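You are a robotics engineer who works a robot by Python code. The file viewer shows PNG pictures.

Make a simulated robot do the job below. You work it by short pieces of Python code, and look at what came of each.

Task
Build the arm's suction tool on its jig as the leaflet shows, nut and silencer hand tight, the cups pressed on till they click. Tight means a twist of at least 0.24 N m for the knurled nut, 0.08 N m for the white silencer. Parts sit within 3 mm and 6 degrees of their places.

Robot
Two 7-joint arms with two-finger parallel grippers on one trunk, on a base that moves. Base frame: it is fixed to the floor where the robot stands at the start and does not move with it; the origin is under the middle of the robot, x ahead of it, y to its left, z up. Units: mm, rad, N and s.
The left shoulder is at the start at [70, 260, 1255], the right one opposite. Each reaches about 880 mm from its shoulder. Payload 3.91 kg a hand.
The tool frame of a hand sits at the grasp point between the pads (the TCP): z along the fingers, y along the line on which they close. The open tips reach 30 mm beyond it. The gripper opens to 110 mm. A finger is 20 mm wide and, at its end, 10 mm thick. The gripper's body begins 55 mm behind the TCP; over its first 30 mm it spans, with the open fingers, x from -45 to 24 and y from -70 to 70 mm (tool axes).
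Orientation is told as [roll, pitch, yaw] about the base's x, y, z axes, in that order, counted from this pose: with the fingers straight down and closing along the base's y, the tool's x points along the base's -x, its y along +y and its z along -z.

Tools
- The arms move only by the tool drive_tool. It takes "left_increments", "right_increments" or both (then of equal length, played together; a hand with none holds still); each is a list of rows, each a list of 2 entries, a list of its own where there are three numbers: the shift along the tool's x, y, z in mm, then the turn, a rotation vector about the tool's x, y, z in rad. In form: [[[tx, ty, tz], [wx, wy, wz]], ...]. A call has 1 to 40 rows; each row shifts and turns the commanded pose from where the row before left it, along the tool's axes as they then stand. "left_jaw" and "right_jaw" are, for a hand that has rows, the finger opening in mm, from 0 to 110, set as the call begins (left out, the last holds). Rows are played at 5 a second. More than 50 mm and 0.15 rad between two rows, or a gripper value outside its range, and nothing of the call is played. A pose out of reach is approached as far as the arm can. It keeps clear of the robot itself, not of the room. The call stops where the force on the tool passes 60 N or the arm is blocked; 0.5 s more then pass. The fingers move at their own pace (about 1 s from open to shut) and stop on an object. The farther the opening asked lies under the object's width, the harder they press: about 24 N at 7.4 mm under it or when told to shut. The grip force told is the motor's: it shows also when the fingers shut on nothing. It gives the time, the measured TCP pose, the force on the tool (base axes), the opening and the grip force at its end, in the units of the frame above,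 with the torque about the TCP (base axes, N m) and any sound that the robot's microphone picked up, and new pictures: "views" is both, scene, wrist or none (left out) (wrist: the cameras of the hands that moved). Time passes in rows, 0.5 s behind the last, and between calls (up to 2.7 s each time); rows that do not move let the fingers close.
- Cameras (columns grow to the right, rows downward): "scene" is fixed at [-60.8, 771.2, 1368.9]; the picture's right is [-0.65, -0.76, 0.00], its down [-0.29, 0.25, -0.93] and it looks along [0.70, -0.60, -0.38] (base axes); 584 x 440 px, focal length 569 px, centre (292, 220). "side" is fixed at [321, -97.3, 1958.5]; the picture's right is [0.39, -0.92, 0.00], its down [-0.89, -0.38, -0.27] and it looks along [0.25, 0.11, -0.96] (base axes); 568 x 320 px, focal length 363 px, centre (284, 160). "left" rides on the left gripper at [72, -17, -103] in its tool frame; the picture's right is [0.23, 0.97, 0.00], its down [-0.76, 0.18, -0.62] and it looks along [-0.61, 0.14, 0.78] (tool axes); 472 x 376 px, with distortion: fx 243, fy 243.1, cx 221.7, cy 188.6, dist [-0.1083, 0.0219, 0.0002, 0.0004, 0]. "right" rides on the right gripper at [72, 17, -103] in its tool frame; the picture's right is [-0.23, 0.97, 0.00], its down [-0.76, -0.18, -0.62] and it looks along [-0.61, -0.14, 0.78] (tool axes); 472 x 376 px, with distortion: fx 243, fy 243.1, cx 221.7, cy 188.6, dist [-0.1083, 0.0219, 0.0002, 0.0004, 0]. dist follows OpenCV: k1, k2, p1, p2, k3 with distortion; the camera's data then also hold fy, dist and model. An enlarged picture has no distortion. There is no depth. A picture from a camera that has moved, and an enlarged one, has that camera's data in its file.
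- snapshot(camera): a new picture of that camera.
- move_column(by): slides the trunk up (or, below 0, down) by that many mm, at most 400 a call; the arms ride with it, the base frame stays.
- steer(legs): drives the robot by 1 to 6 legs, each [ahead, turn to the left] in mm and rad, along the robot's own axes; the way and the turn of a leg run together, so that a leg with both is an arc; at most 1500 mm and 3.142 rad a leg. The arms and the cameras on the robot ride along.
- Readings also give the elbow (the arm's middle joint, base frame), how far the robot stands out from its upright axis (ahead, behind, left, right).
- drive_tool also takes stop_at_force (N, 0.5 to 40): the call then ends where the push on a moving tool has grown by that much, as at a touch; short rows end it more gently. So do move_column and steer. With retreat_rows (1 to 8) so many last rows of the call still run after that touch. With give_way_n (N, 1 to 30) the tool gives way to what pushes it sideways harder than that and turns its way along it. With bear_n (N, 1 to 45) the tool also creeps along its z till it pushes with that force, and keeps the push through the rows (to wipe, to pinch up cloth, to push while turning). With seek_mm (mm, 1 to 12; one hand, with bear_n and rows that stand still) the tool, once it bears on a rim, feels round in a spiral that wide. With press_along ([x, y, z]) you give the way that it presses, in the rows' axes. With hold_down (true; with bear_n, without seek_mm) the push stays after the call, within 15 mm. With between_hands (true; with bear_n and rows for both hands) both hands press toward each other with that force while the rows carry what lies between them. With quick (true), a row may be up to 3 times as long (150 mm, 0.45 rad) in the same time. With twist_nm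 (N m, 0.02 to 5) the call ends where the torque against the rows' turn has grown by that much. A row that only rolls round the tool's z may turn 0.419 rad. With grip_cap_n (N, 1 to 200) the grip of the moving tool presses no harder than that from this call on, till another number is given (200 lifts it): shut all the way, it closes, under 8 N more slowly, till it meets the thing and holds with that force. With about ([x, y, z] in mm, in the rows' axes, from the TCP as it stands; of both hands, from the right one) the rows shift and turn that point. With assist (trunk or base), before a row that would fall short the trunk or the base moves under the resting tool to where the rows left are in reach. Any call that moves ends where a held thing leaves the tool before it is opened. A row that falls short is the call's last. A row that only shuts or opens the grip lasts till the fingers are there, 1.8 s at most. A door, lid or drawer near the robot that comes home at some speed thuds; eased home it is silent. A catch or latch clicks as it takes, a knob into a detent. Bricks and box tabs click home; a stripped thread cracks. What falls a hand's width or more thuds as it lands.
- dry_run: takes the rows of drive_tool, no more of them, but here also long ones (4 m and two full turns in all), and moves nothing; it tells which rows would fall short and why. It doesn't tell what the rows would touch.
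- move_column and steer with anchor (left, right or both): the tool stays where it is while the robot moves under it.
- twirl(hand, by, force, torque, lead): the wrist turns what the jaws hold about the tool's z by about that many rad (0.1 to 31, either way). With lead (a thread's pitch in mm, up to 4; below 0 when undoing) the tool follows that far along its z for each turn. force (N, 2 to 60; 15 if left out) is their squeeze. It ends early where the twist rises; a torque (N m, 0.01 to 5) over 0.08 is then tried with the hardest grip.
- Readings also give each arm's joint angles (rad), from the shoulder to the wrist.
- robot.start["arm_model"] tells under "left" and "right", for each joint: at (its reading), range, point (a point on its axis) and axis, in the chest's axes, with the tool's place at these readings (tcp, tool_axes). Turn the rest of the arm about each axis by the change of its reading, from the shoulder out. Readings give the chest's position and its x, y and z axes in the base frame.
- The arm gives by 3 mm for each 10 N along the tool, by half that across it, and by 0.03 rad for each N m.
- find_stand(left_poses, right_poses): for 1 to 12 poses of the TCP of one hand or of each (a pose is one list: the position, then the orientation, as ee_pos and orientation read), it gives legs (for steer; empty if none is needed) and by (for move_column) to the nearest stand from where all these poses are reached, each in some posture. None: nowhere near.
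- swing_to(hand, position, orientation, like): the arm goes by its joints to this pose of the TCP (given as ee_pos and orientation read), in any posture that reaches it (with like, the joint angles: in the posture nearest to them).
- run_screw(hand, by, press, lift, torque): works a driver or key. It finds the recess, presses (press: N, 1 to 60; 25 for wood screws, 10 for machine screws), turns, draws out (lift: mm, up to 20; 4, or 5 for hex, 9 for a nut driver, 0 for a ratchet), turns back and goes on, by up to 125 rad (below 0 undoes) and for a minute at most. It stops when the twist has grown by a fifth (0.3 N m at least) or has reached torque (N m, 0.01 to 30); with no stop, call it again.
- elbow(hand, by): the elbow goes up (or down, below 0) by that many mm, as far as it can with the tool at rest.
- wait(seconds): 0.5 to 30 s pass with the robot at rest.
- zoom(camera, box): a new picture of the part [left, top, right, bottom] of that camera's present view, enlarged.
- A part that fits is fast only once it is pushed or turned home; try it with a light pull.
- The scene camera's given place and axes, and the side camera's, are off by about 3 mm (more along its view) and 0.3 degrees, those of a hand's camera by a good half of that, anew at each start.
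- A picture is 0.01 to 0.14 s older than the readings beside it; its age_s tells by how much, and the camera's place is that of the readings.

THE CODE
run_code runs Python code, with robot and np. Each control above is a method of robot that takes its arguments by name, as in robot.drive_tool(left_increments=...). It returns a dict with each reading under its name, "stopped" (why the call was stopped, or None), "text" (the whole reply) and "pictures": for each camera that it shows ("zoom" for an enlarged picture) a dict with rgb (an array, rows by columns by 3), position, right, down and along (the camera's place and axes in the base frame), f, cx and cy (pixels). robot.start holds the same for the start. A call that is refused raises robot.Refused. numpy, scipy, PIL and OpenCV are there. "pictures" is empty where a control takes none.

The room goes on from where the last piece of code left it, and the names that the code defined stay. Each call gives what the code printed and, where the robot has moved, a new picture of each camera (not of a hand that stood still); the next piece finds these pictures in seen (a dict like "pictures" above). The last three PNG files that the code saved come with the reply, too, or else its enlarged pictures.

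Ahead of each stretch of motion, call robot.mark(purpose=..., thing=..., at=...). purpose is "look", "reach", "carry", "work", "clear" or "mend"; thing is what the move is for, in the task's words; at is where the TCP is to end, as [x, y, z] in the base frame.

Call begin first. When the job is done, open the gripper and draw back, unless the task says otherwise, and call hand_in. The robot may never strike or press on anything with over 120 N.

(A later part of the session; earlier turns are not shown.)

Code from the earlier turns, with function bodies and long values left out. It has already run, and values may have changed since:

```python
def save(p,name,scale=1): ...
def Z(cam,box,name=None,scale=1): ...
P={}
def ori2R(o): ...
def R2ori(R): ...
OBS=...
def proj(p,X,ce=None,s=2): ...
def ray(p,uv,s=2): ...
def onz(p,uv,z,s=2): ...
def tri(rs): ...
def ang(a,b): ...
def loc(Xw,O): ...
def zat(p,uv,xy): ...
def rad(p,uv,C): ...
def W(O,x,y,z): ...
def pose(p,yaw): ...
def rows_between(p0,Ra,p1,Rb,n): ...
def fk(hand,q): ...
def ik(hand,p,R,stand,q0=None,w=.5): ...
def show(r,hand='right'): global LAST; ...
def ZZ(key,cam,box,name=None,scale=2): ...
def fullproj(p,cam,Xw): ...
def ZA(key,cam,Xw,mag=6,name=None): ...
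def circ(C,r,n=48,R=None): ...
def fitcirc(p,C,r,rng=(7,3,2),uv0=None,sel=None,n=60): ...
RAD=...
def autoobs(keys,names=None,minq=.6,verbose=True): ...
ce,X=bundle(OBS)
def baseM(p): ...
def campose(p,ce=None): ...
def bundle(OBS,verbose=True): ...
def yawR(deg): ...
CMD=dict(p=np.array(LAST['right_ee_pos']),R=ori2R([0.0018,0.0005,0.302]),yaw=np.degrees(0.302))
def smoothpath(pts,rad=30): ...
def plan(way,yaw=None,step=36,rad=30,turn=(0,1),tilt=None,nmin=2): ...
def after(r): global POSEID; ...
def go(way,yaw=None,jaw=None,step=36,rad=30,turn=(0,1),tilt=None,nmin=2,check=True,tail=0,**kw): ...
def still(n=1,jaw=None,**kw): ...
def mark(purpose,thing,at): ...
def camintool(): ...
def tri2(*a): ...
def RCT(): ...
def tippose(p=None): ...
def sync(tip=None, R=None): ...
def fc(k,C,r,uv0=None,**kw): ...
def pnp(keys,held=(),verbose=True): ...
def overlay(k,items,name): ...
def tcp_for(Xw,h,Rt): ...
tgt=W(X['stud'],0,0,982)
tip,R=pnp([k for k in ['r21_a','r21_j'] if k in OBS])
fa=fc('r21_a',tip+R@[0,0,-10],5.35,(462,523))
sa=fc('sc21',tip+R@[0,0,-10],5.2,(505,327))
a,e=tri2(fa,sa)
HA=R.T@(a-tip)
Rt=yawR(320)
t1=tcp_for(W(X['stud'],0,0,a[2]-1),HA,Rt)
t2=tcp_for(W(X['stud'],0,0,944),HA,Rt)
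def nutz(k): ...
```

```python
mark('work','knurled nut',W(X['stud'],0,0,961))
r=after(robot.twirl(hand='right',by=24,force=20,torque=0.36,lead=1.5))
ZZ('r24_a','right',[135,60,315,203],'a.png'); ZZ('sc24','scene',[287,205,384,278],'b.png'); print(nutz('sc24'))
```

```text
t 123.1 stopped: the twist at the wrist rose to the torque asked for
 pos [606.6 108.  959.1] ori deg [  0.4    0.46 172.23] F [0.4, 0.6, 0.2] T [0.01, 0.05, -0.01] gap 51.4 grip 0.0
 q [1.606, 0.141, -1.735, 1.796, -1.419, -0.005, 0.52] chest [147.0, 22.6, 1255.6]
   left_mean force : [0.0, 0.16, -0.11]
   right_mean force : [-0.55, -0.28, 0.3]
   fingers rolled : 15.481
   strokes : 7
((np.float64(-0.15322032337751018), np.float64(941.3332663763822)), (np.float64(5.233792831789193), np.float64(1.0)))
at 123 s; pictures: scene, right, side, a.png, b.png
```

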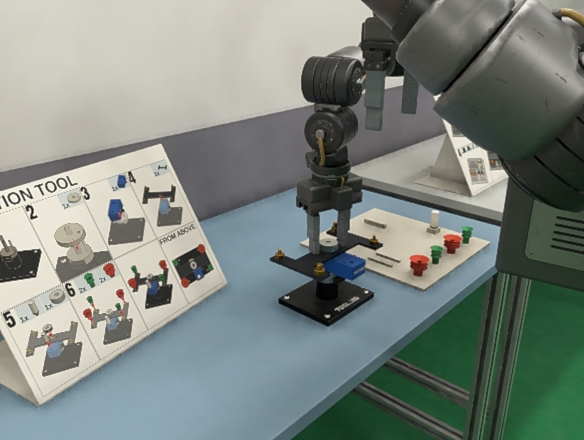

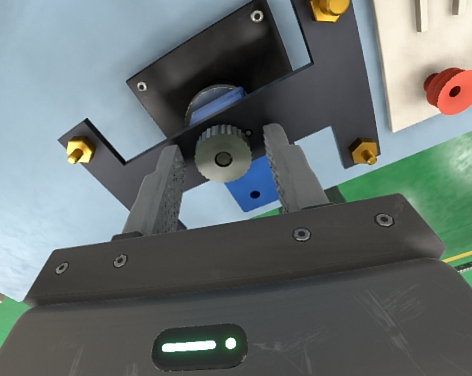

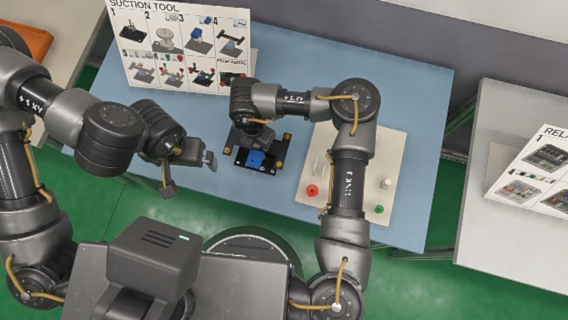

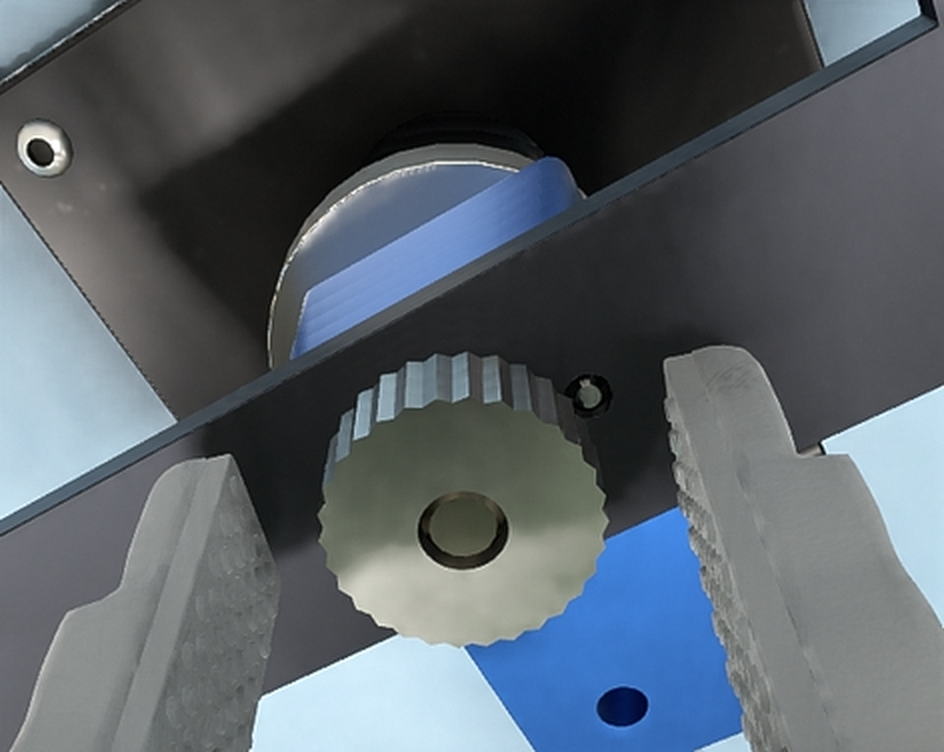

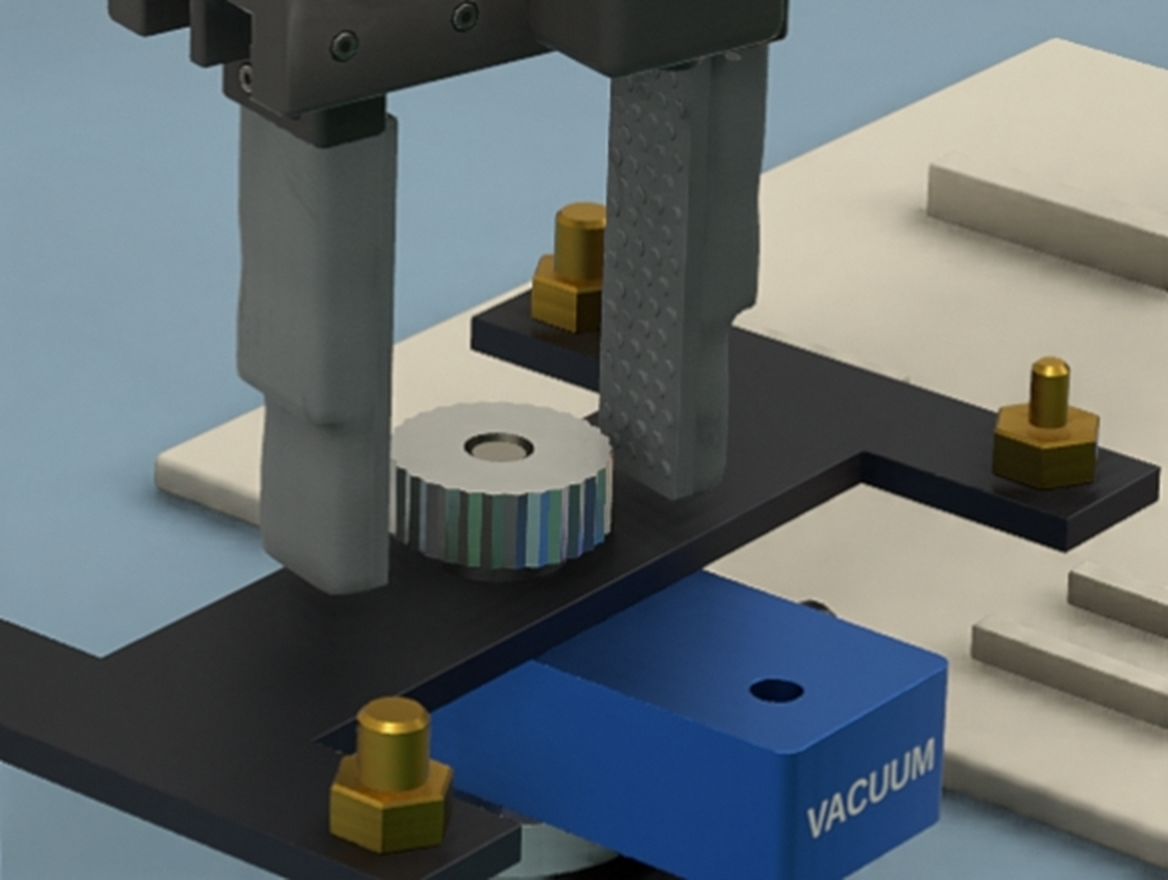

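```python
ZZ('r24_j','right',[110,0,310,160]); ZZ('r24_l','right',[40,115,130,187]); ZZ('r24_r','right',[320,115,410,187])
autoobs(['r24_j'],names=['sBL','sBR']); autoobs(['r24_a'],names=['J2'])
tip,R=pnp([k for k in ['r24_a','r24_j'] if k in OBS]); CMD['yaw']=172; sync(tip,R)
GS=W(X['sil'],0,0,922)
mark('reach','white silencer',W(GS,0,0,888))
r=go([W(CMD['p'],0,0,1020),W(GS,0,0,995),GS],yaw=250,rad=[40,65],turn=(.12,.92),step=36)
ZZ('r25_a','right',[135,50,315,193],'a.png'); ZZ('sc25','scene',[387,170,484,243],'b.png')
ZZ('sc25j','scene',[262,200,402,305]); ZZ('sd25j','side',[202,116,317,181],'c.png')
print(fitcirc(P['sc25'],X['sil'],9)); print(fitcirc(P['r25_a'],X['sil'],9))
```

```text
r24_j sBL r 2.38 q 1.00 [ 3.03 -3.51] 
r24_j sBR r 2.41 q 1.00 [ 2.86 -4.98] 
r24_a J2 r 3.97 q 1.00 [ 4.51 -6.3 ] 
pnp [-0.58  0.93 -0.09  0.1  -0.37  0.52] res [-0.49  0.4   0.08 -0.49  0.36  0.17] 
 tip [607.39 107.09 929.87] ori [  0.42   0.42 172.19] tip-reading [ 0.58 -0.67  0.77]
tip [607.39 107.09 929.87] ori [  0.42   0.42 172.19]
17 rows; cmd [ 663.53 -298.61  922.  ] 250
t 126.9 stopped: None
 pos [ 659.5 -297.4  920.1] ori deg [  -0.06   -0.17 -110.24] F [-0.1, 0.8, -0.2] T [0.06, 0.0, -0.02] gap 51.4 grip 0.1
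 q [1.848, 1.18, -2.236, 2.04, -1.162, -0.086, -1.679] chest [146.9, 22.4, 1255.9]
   right joints allow a turn about the tool's z of : [4.712, -1.222]
(array([584.26, 503.37]), np.float64(8.621830636609095), np.float64(0.75), array([ 0.8 , -1.67]))
(array([468.19, 485.97]), np.float64(8.365534755603734), np.float64(0.6666666666666666), array([-0.79, -4.92]))
at 127 s; pictures: scene, right, side, a.png, b.png, c.png
```

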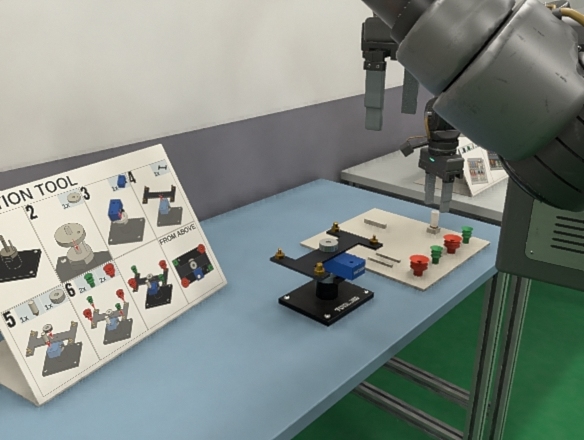

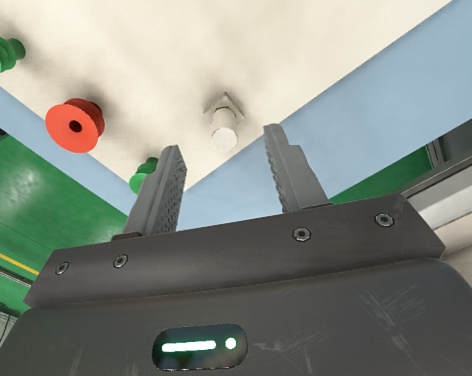

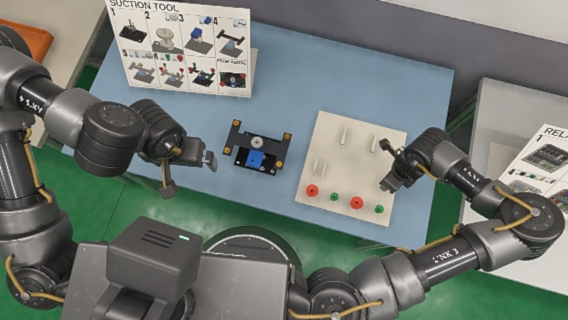

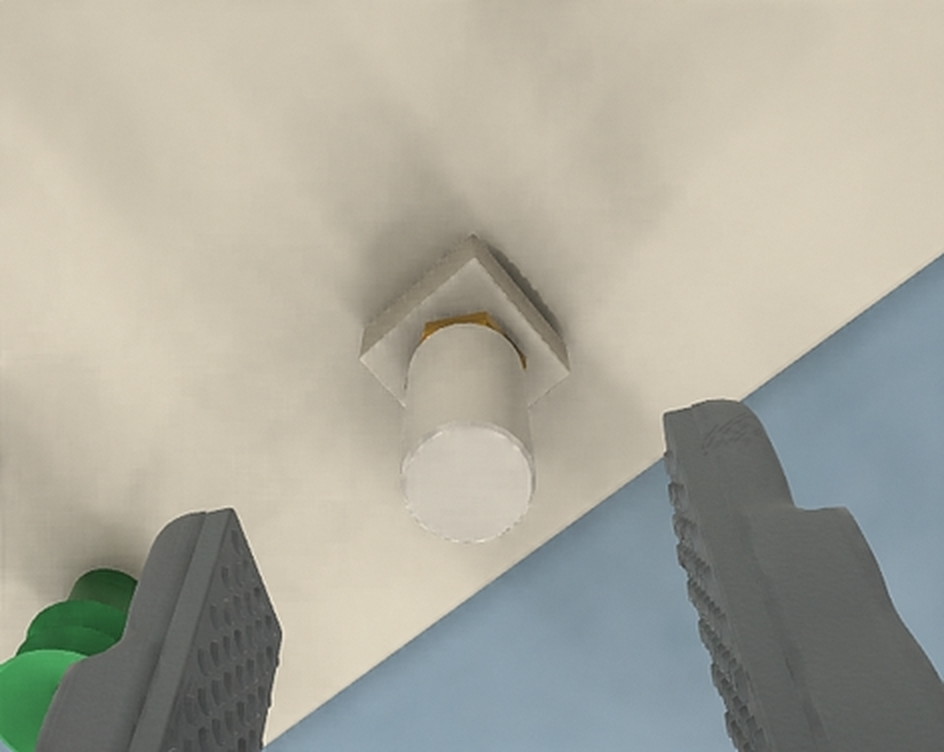

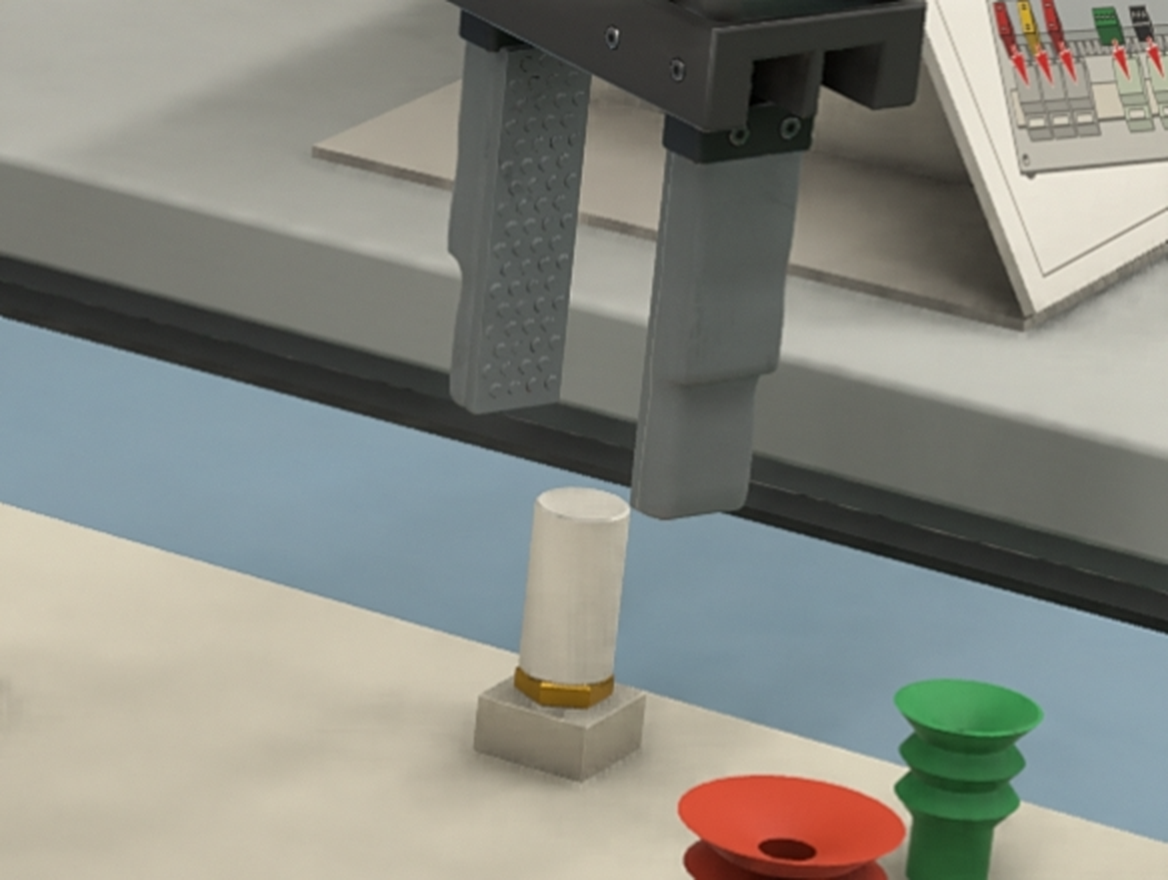

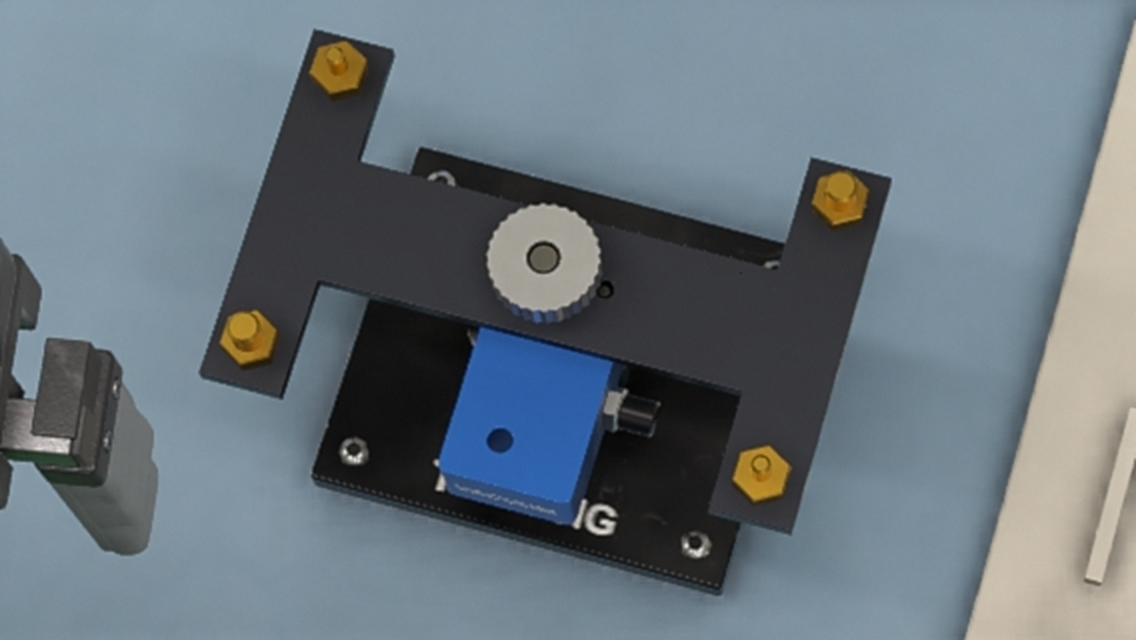

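```python
ZZ('r25_b','right',[20,80,140,176]); RAD['r2h']=5.05; autoobs(['r25_b'],names=['r2h','r2'])
OBS['r25_a']={'sil':tuple(fitcirc(P['r25_a'],X['sil'],8.5)[0])}
g=(51.4+1.5)/2
tip,R=pnp(['r25_a','r25_b'],[(('sc25',np.array((481,414))),np.array([9.8,g,0])),(('sc25',np.array((559,403))),np.array([-9.8,g,0])),(('sc25',np.array((631,507))),np.array([9.8,-g,0]))])
print(loc(tip,X['sil']))
x=X['J2']; print('J2 now',tri2(fc('sc25j',x,3.8),fc('sd25j',x,3.8)),x)
sync(tip,R)
GS=W(X['sil'],0,0,888)
mark('reach','white silencer',GS)
r=go([GS],yaw=250,step=8,jaw=30)
ZZ('r26_a','right',[135,80,315,223],'a.png'); ZZ('r26_b','right',[0,100,130,204]); ZZ('sc26','scene',[387,170,484,243],'b.png')
autoobs(['r26_b'],names=['r2h','r2']); f=fitcirc(P['r26_a'],X['sil'],8.5); print(f); OBS['r26_a']={'sil':tuple(f[0])}
tip,R=pnp([k for k in ['r26_a','r26_b'] if k in OBS]); print(R.T@(X['sil']-tip))
```

```text
r25_b r2h r 5.11 q 1.00 [-0.69 -4.94] 
r25_b r2 r 19.92 q 0.97 [-0.52 -5.08] 
pnp [ 0.02  0.93  0.08  0.55 -0.41  2.4 ] res [ 0.58 -1.9   0.08 -0.49 -0.07 -0.52 -6.43  1.56  2.72  0.07 -0.87  0.3 ] 
 tip [ 662.2  -298.71  891.23] ori [  -0.05   -0.16 -110.22] tip-reading [ 2.76 -1.24  1.13]
[ -1.33   0.07 891.23]
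   sc25j [746.51 521.38] r 3.70 q 1.00
   sd25j [500.12 440.58] r 3.88 q 1.00
J2 now (array([554.87, 100.18, 918.33]), [0.02, 0.02]) [554.88 100.22 918.28]
tip [ 662.2  -298.71  891.23] ori [  -0.05   -0.16 -110.22]
7 rows; cmd [ 663.53 -298.61  888.  ] 250
t 128.6 stopped: None
 pos [ 661.6 -297.9  887.2] ori deg [  -0.11   -0.11 -109.66] F [0.2, -0.4, -0.2] T [0.01, 0.03, -0.03] gap 30.6 grip 0.2
 q [1.695, 1.176, -2.147, 1.988, -1.129, -0.136, -1.728] chest [147.3, 22.7, 1253.4]
   right joints allow a turn about the tool's z of : [4.712, -1.222]
r26_b r2h r 5.13 q 1.00 [-10.85   5.4 ] 
r26_b r2 r 19.96 q 0.92 [-11.41   5.56] 
(array([464.94, 464.29]), np.float64(8.973588633233115), np.float64(0.7333333333333333), array([-6.28,  0.5 ]))
pnp [ 0.76 -0.14  0.55  0.93 -0.57  2.43] res [-0.21  1.88  0.05 -0.88  0.23 -0.84] 
 tip [ 663.05 -298.91  858.9 ] ori [  -0.01   -0.18 -109.71] tip-reading [ 1.53 -0.97  1.7 ]
[  0.38   0.34 -21.36]
at 129 s; pictures: scene, right, side, a.png, b.png
```

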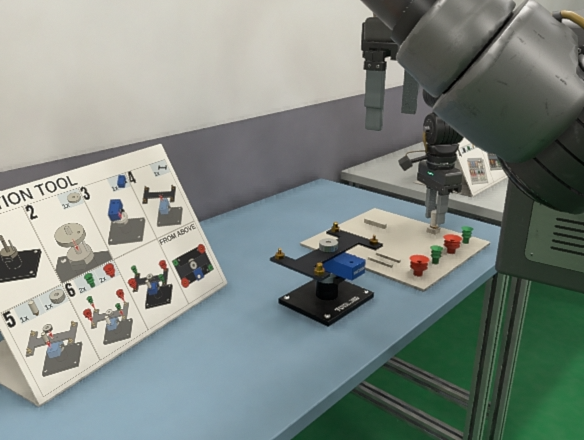

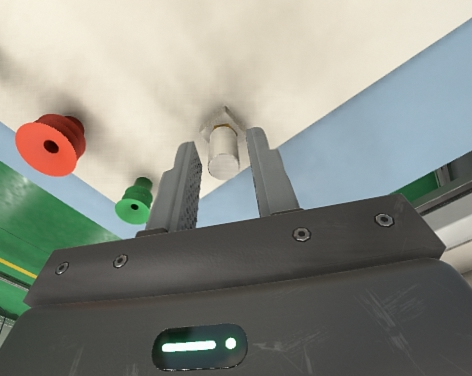

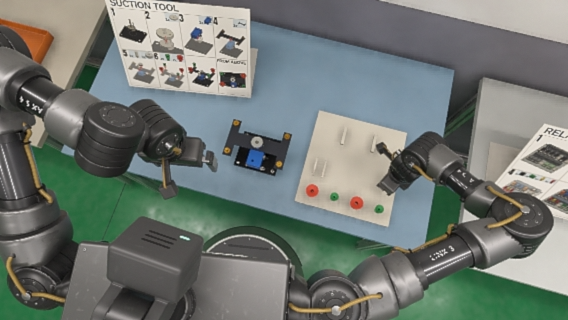

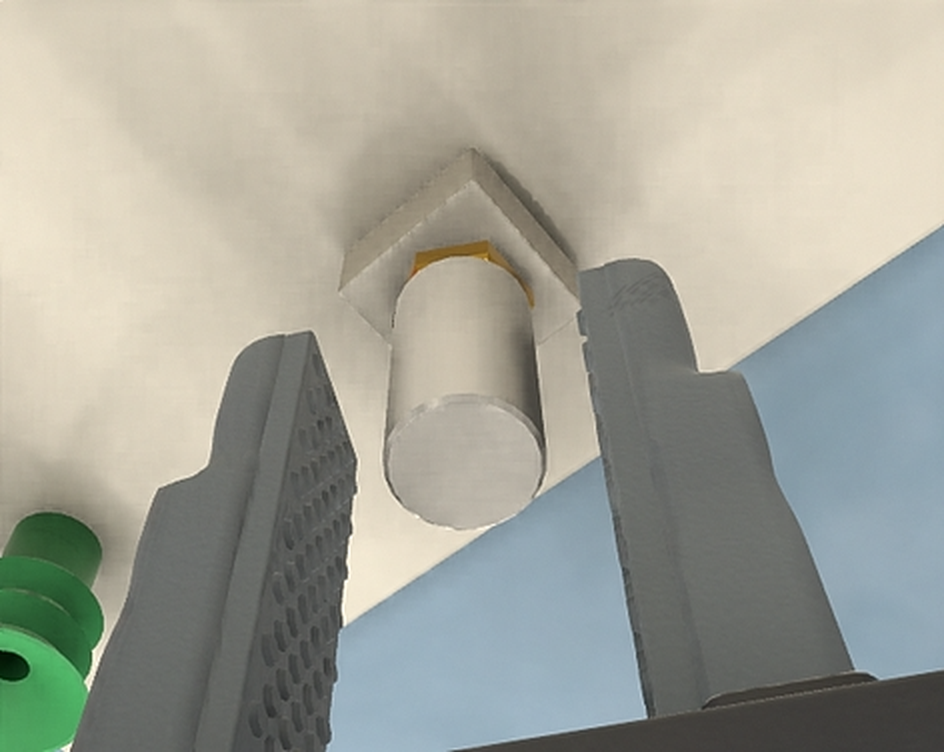

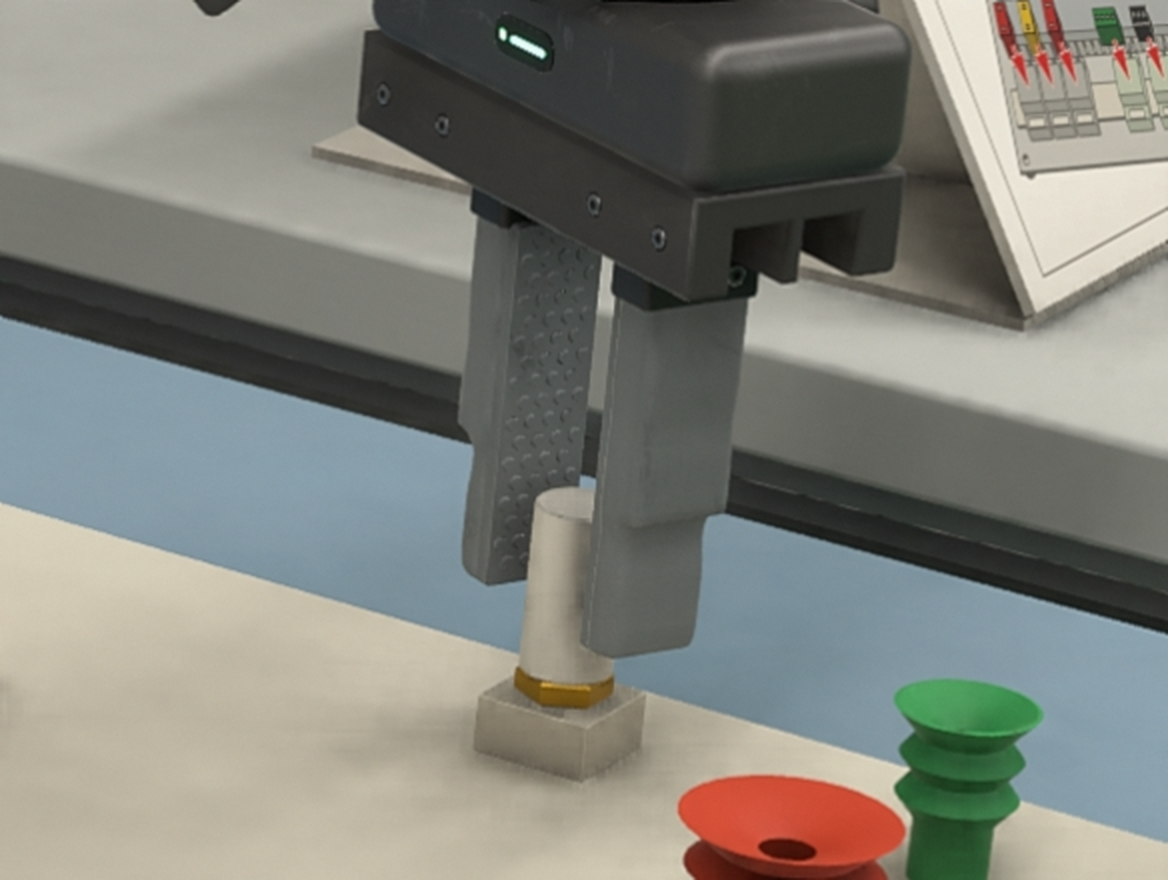

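```python
HS=R.T@(X['sil']-tip); HS[1]=0
r=still(1,jaw=0)
assert 15<r['right_finger_gap']<19
sync(tip,R); Rt=yawR(310)
tgt=tcp_for(W(X['J2'],0,0,973.5),HS,Rt)
mark('carry','white silencer',W(tgt,0,0,972))
r=go([W(CMD['p'],0,0,1035),W(tgt,0,0,1035),tgt],yaw=310,rad=[95,45],turn=(.12,.9),step=32)
ZZ('r27_a','right',[135,60,315,203],'a.png'); ZZ('r27_j','right',[165,0,445,215],'c.png'); ZZ('sc27','scene',[302,210,399,283],'b.png')
```

```text
t 129.1 stopped: None
 pos [ 661.3 -297.7  887. ] ori deg [   0.06    0.06 -109.72] F [-1.0, 0.7, 0.1] T [0.04, 0.05, -0.01] gap 16.7 grip 24.1
 q [1.693, 1.18, -2.147, 1.99, -1.126, -0.138, -1.73] chest [147.1, 22.6, 1253.4]
   left_mean force : [-0.55, -0.02, -0.34]
   right_mean force : [-0.16, -0.15, 0.04]
   right joints allow a turn about the tool's z of : [4.712, -1.222]
tip [ 663.05 -298.91  858.9 ] ori [  -0.01   -0.18 -109.71]
20 rows; cmd [555.12  99.94 982.14] 310
t 133.6 stopped: None
 pos [555.1  99.9 983. ] ori deg [  0.46   0.11 -50.25] F [-0.3, 0.1, -0.6] T [0.03, -0.02, 0.02] gap 16.7 grip 23.6
 q [1.838, 0.08, -1.953, 2.028, -1.133, 0.08, -1.614] chest [147.6, 22.1, 1255.2]
   right joints allow a turn about the tool's z of : [4.538, -1.396]
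at 134 s; pictures: scene, right, side, a.png, c.png, b.png
```

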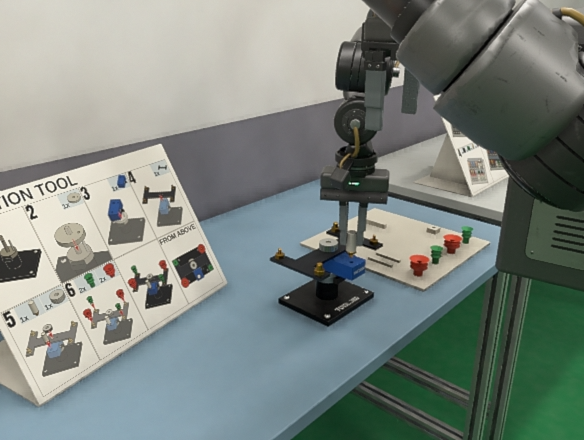

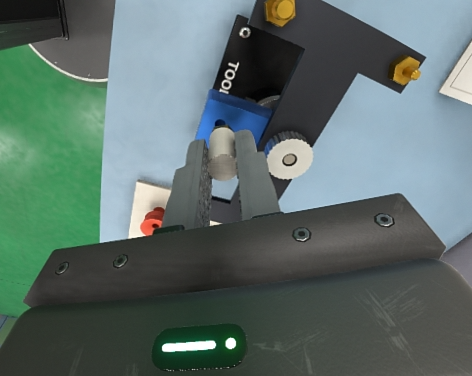

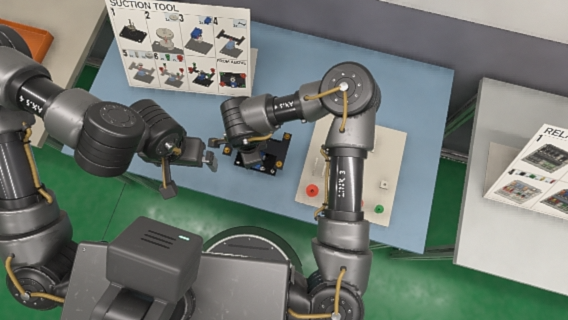

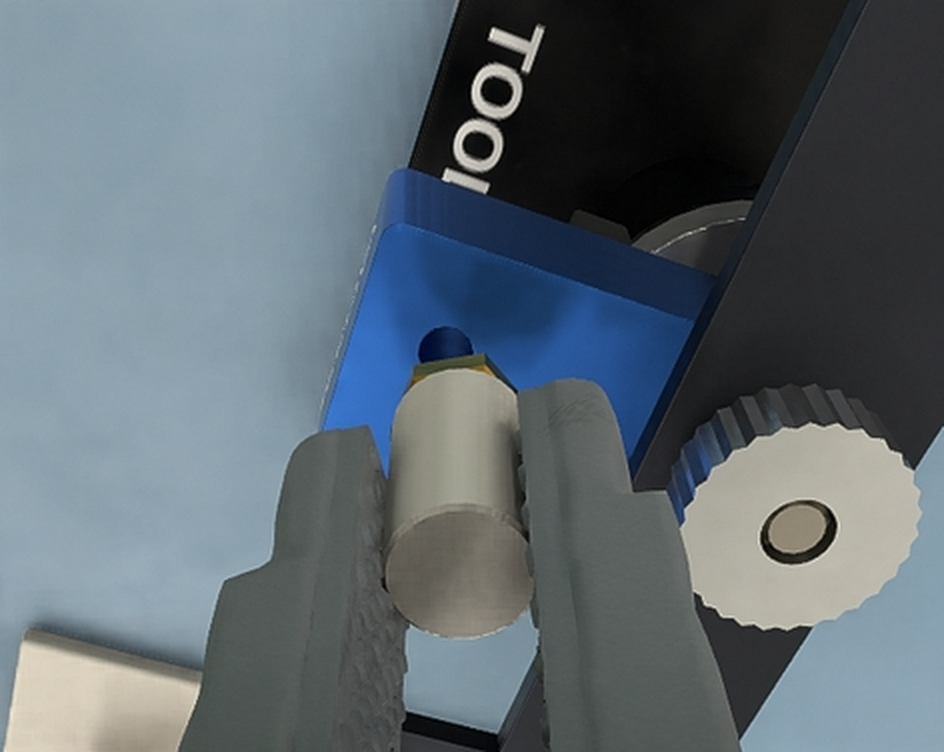

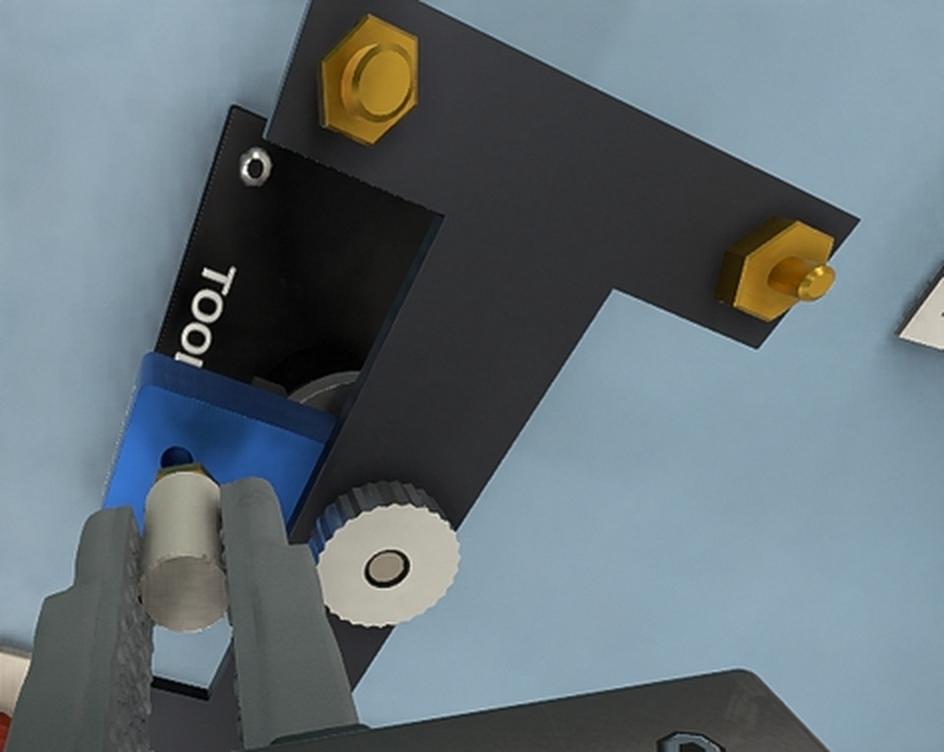

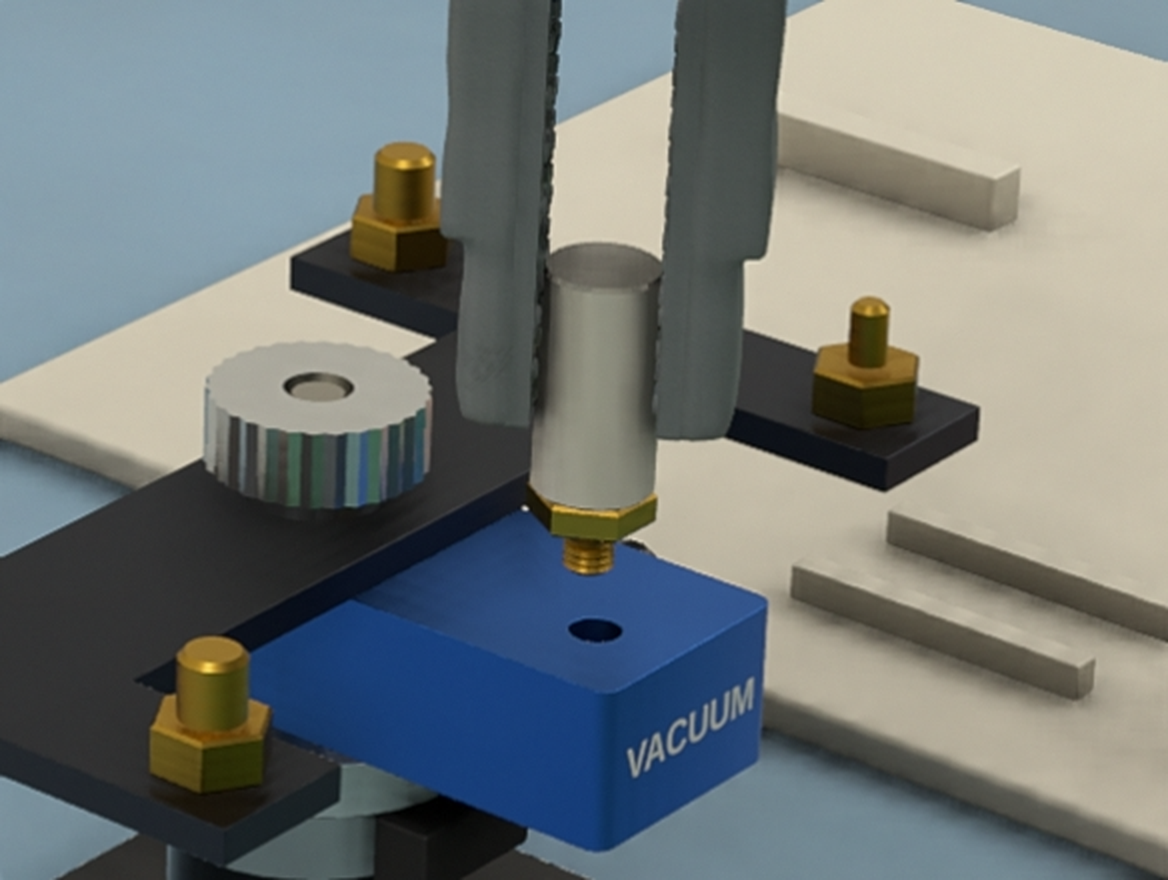

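```python
x=W(X['stud'],0,0,941.33); X['N']=tri2(fc('sc25j',x,5.2),fc('sd25j',x,5.3))[0]; RAD['N']=5.3; print(X['N'])
autoobs(['r27_j'],names=['sFL']); autoobs(['r27_a'],names=['J2','N'],minq=.5)
tip,R=pnp([k for k in ['r27_a','r27_j'] if k in OBS])
top=tip+R@HS
a,e=tri2(fc('r27_a',top,8.5,(460,576),rng=(2,1.5)),fc('sc27',top,8.5,(605,264),rng=(2,1.5))); print('top',a,e,R.T@(a-tip))
def nearsel(k,C,n=60,lim=.15):
    d=P[k]['position'][:2]-C[:2]; d/=np.linalg.norm(d); an=np.linspace(0,2*np.pi,n,endpoint=False); return np.cos(an)*d[0]+np.sin(an)*d[1]>lim
bt=a+35*R[:,2]
b,e=tri2(fc('r27_a',bt,9,sel=nearsel('r27_a',bt,lim=-.1),rng=(3,2)),fc('sc27',bt,9,sel=nearsel('sc27',bt,lim=-.1),rng=(3,2))); print('bottom',b,e,R.T@(b-tip))
print('thread end',rad(P['sc27'],(588,565),b))
overlay('sc27',[(a,8.5,(255,0,0)),(a+35*R[:,2],9,(255,0,0)),(a+46*R[:,2],3.6,(255,0,0))],'b.png')
overlay('r27_a',[(a,8.5,(255,0,0)),(a+35*R[:,2],9,(255,0,0)),(X['J2'],3.95,(0,255,0))],'a.png')
print('top-hole',a-X['J2'],'bottom-hole',b-X['J2'])
```

```text
sc25j [554.38 353.32] r 5.15 q 1.00
   sd25j [543.59 257.79] r 5.15 q 1.00
[606.66 107.24 941.36]
r27_j sFL r 2.35 q 1.00 [1.03 0.45] 
r27_a J2 r 3.76 q 0.55 [ 2.12 -0.41] 
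r27_a N r 5.31 q 1.00 [3.35 2.25] 
pnp [-0.27 -0.06  0.56  1.1  -0.19 -0.02] res [-0.06  1.51 -0.11 -1.22  0.25 -0.5 ] 
 tip [556.97 100.04 953.95] ori [  0.42   0.03 -50.19] tip-reading [ 1.72 -0.06  0.95]
   r27_a [461.38 576.65] r 8.34 q 0.77
   sc27 [604.34 265.42] r 8.35 q 0.83
top [556.85  99.85 975.63] [0.07, 0.07] [ -0.05  -0.05 -21.68]
   r27_a [459.82 432.14] r 8.95 q 0.42
   sc27 [593.91 489.84] r 8.66 q 0.28
bottom [557.41  99.27 939.75] [0.03, 0.03] [-0.88 -0.26 14.2 ]
thread end (np.float64(-0.3672445968934447), np.float64(927.6066896562588))
top-hole [ 1.97 -0.37 57.35] bottom-hole [ 2.53 -0.96 21.47]
at 134 s; pictures: b.png, a.png
```

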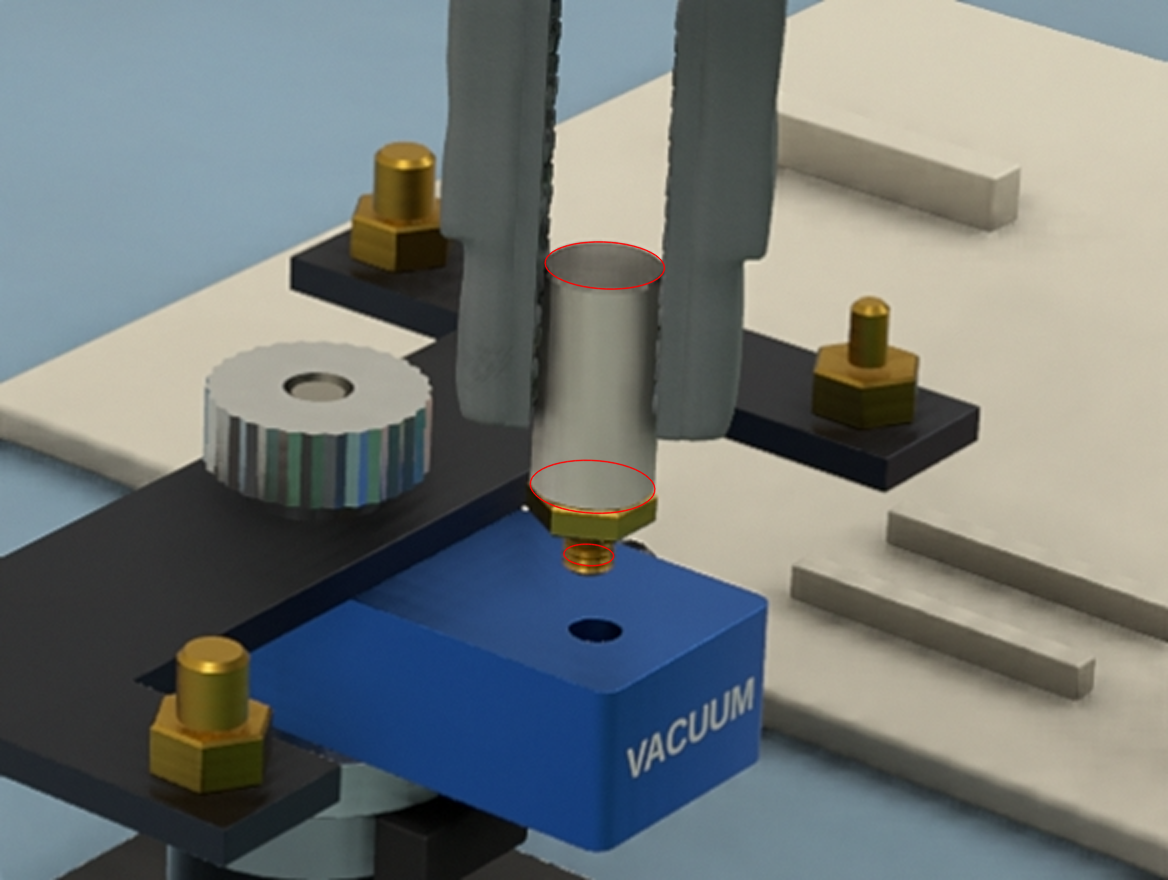

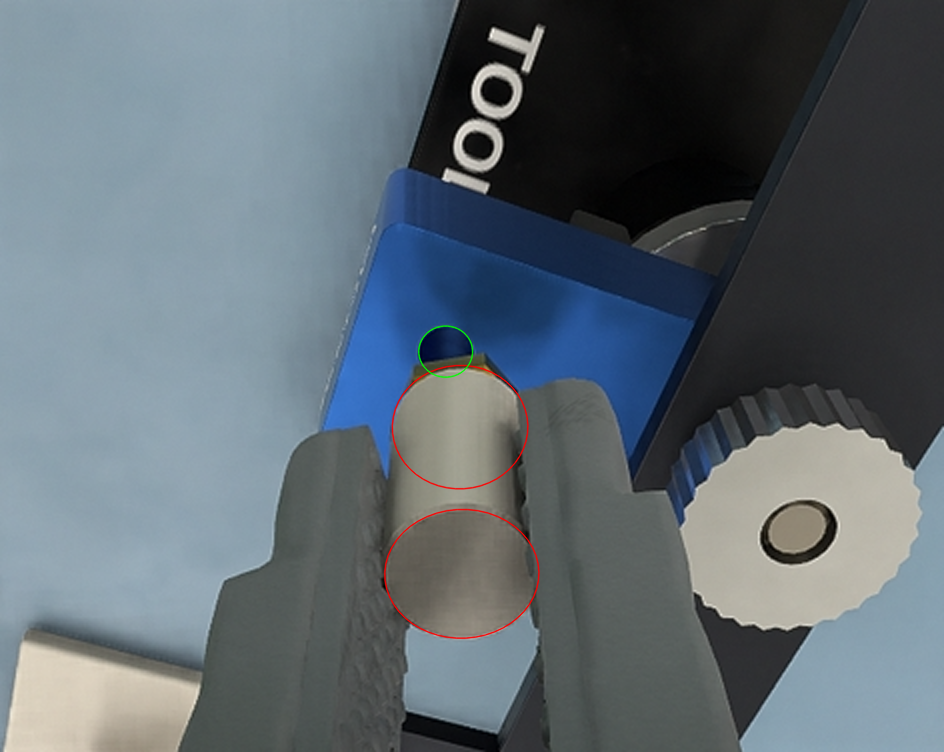

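```python
HE=np.array([-.35,-.1,26.3]); sync(tip,R); Rt=yawR(310)
t1=tcp_for(W(X['J2'],0,0,924),HE,Rt); t2=tcp_for(W(X['J2'],0,0,910.5),HE,Rt)
mark('carry','white silencer',t2)
r=go([t1,t2],yaw=310,step=1.5,rad=1,stop_at_force=3)
ZZ('r28_a','right',[135,60,335,220],'a.png'); ZZ('r28_j','right',[165,0,445,215]); ZZ('sc28','scene',[302,210,399,283],'b.png')
autoobs(['r28_j'],names=['sFL']); autoobs(['r28_a'],names=['N'],minq=.5)
tip,R=pnp([k for k in ['r28_a','r28_j'] if k in OBS]); print('thread end - hole',tip+R@HE-X['J2'])
```

```text
tip [556.97 100.04 953.95] ori [  0.42   0.03 -50.19]
14 rows; cmd [554.73 100.56 966.8 ] 310
t 136.5 stopped: stopped in row 12 (right hand): the force on the tool changed by as much as was asked; the commanded pose now lies on the row's line, as far along as the tool got
 pos [553.2 100.6 968.3] ori deg [ -0.11  -0.06 -50.25] F [-0.2, -0.3, -0.3] T [-0.01, -0.01, -0.03] gap 16.7 grip 23.7
 q [1.808, 0.07, -1.969, 2.012, -1.127, 0.059, -1.621] chest [147.7, 21.8, 1255.2]
   right joints allow a turn about the tool's z of : [4.538, -1.396]
   stopped in row 12 (right hand) : the force on the tool changed by as much as was asked; the commanded pose now lies on the row's line, as far along as the tool got
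r28_j sFL r 2.35 q 1.00 [-3.51  1.69] 
r28_a N r 5.28 q 1.00 [-5.43  3.21] 
pnp [ 0.85 -0.53 -0.04 -0.26 -0.33  0.69] res [-0.07 -0.11  0.42  0.01] 
 tip [554.95 100.27 939.74] ori [ -0.08  -0.02 -50.18] tip-reading [ 1.77 -0.26  1.44]
thread end - hole [ 0.19 -0.31 -4.84]
at 136 s; pictures: scene, right, side, a.png, b.png
```

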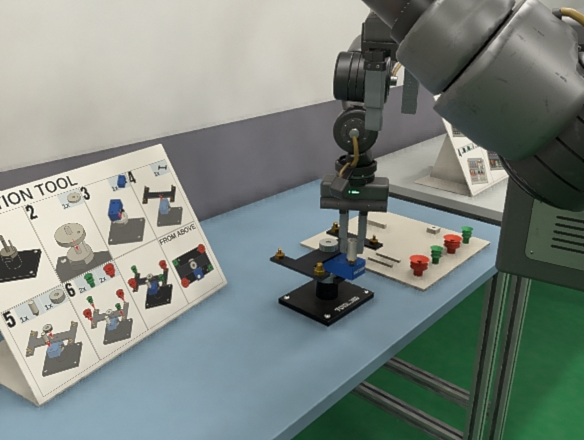

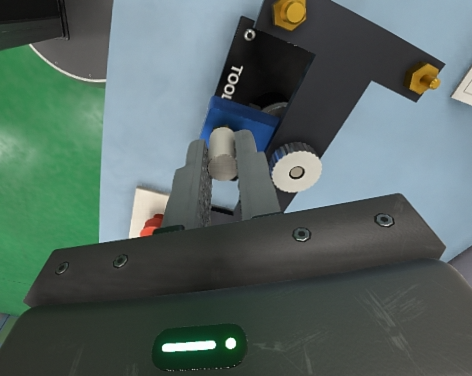

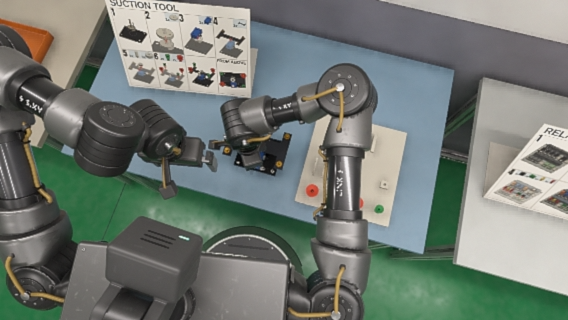

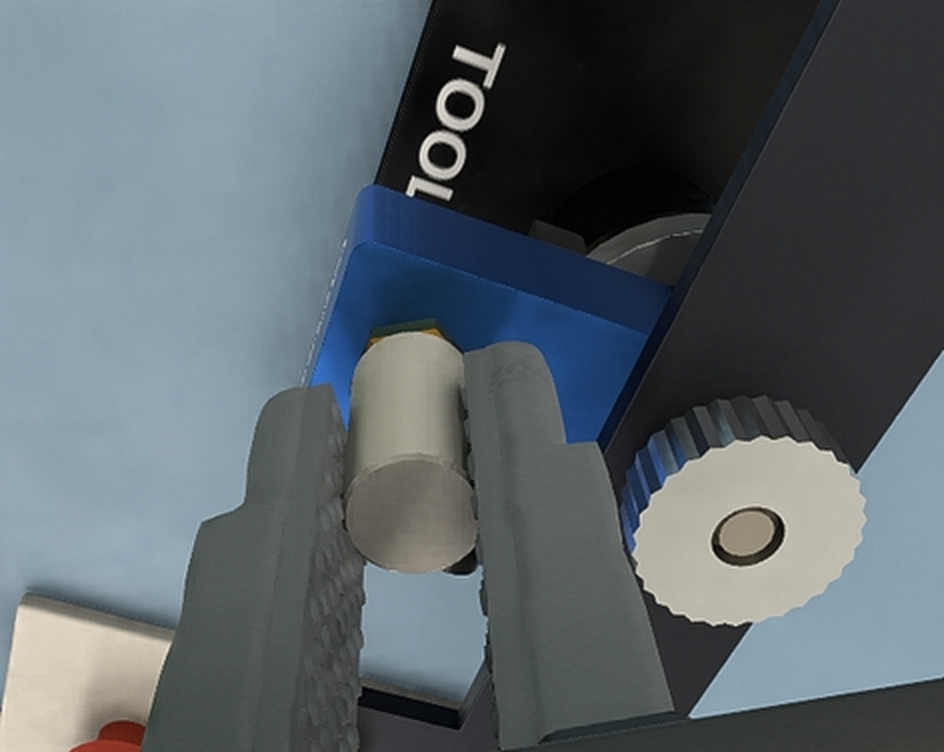

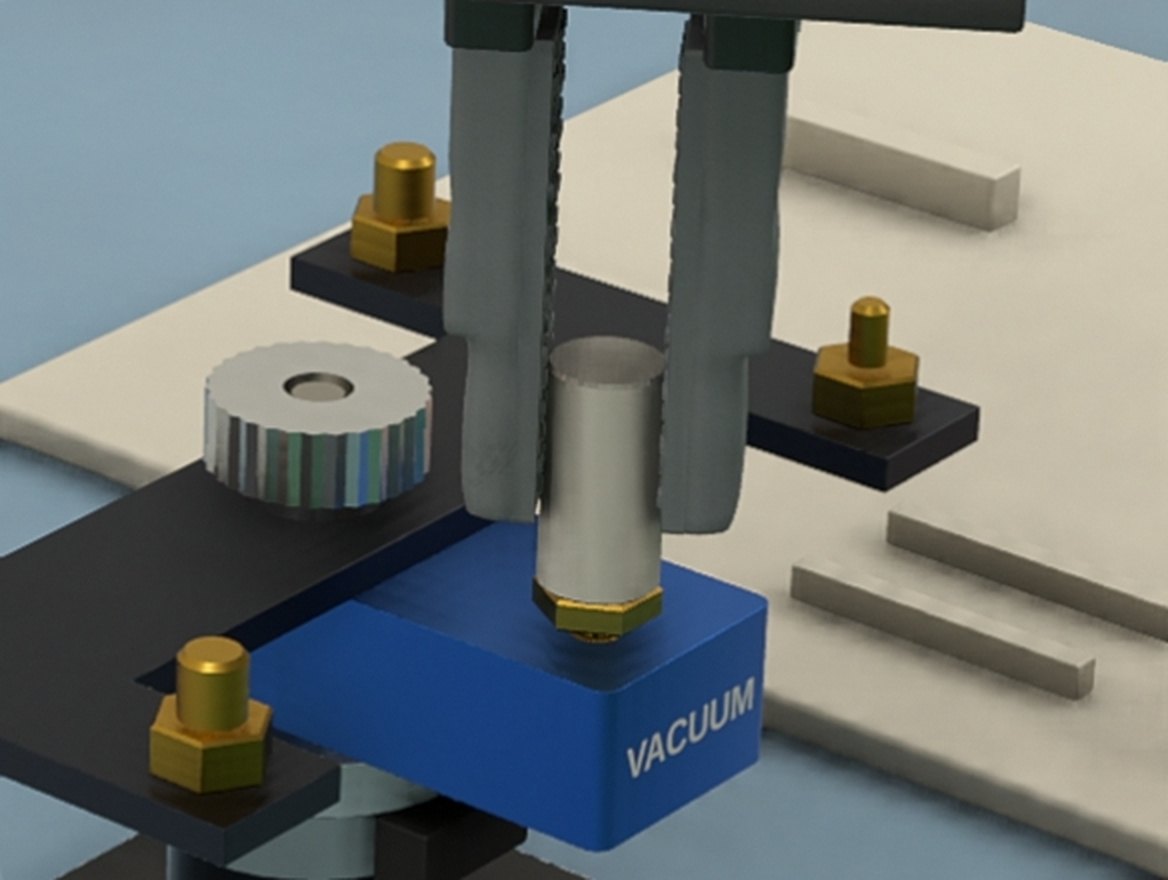

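```python
def silz(k):
    best=None
    for z in np.arange(956,964,1.):
        f=fitcirc(P[k],W(X['J2'],0,0,z),8.5,rng=(2,1.5))
        if f is not None and abs(f[1]-8.5)<.5 and (best is None or f[2]>best[2]): best=f
    return (rad(P[k],best[0],X['J2']),best[1:3]) if best else None
print(silz('sc28'))
mark('work','white silencer',W(X['J2'],0,0,966))
r=after(robot.twirl(hand='right',by=9,force=15,torque=0.13,lead=1.0))
ZZ('r29_a','right',[135,60,335,220],'a.png'); ZZ('sc29','scene',[302,210,399,283],'b.png'); print(silz('sc29'))
```

```text
((np.float64(-0.06485010450241623), np.float64(961.4955408436076)), (np.float64(8.392929615964283), np.float64(0.8333333333333334)))
t 154.8 stopped: None
 pos [555.3 100.  967.9] ori deg [ -0.06  -0.8  154.01] F [0.3, 0.0, -0.5] T [0.02, 0.03, 0.0] gap 27.6 grip 0.1
 q [1.58, 0.133, -1.665, 1.983, -1.47, -0.023, 1.035] chest [147.8, 21.9, 1255.2]
   left_mean force : [0.1, 0.15, 0.01]
   right_mean force : [-0.13, 0.36, -0.04]
   fingers rolled : 9.006
   strokes : 4
((np.float64(-0.06251926830396505), np.float64(960.0845956058795)), (np.float64(8.381913108921177), np.float64(0.9333333333333333)))
at 155 s; pictures: scene, right, side, a.png, b.png
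```

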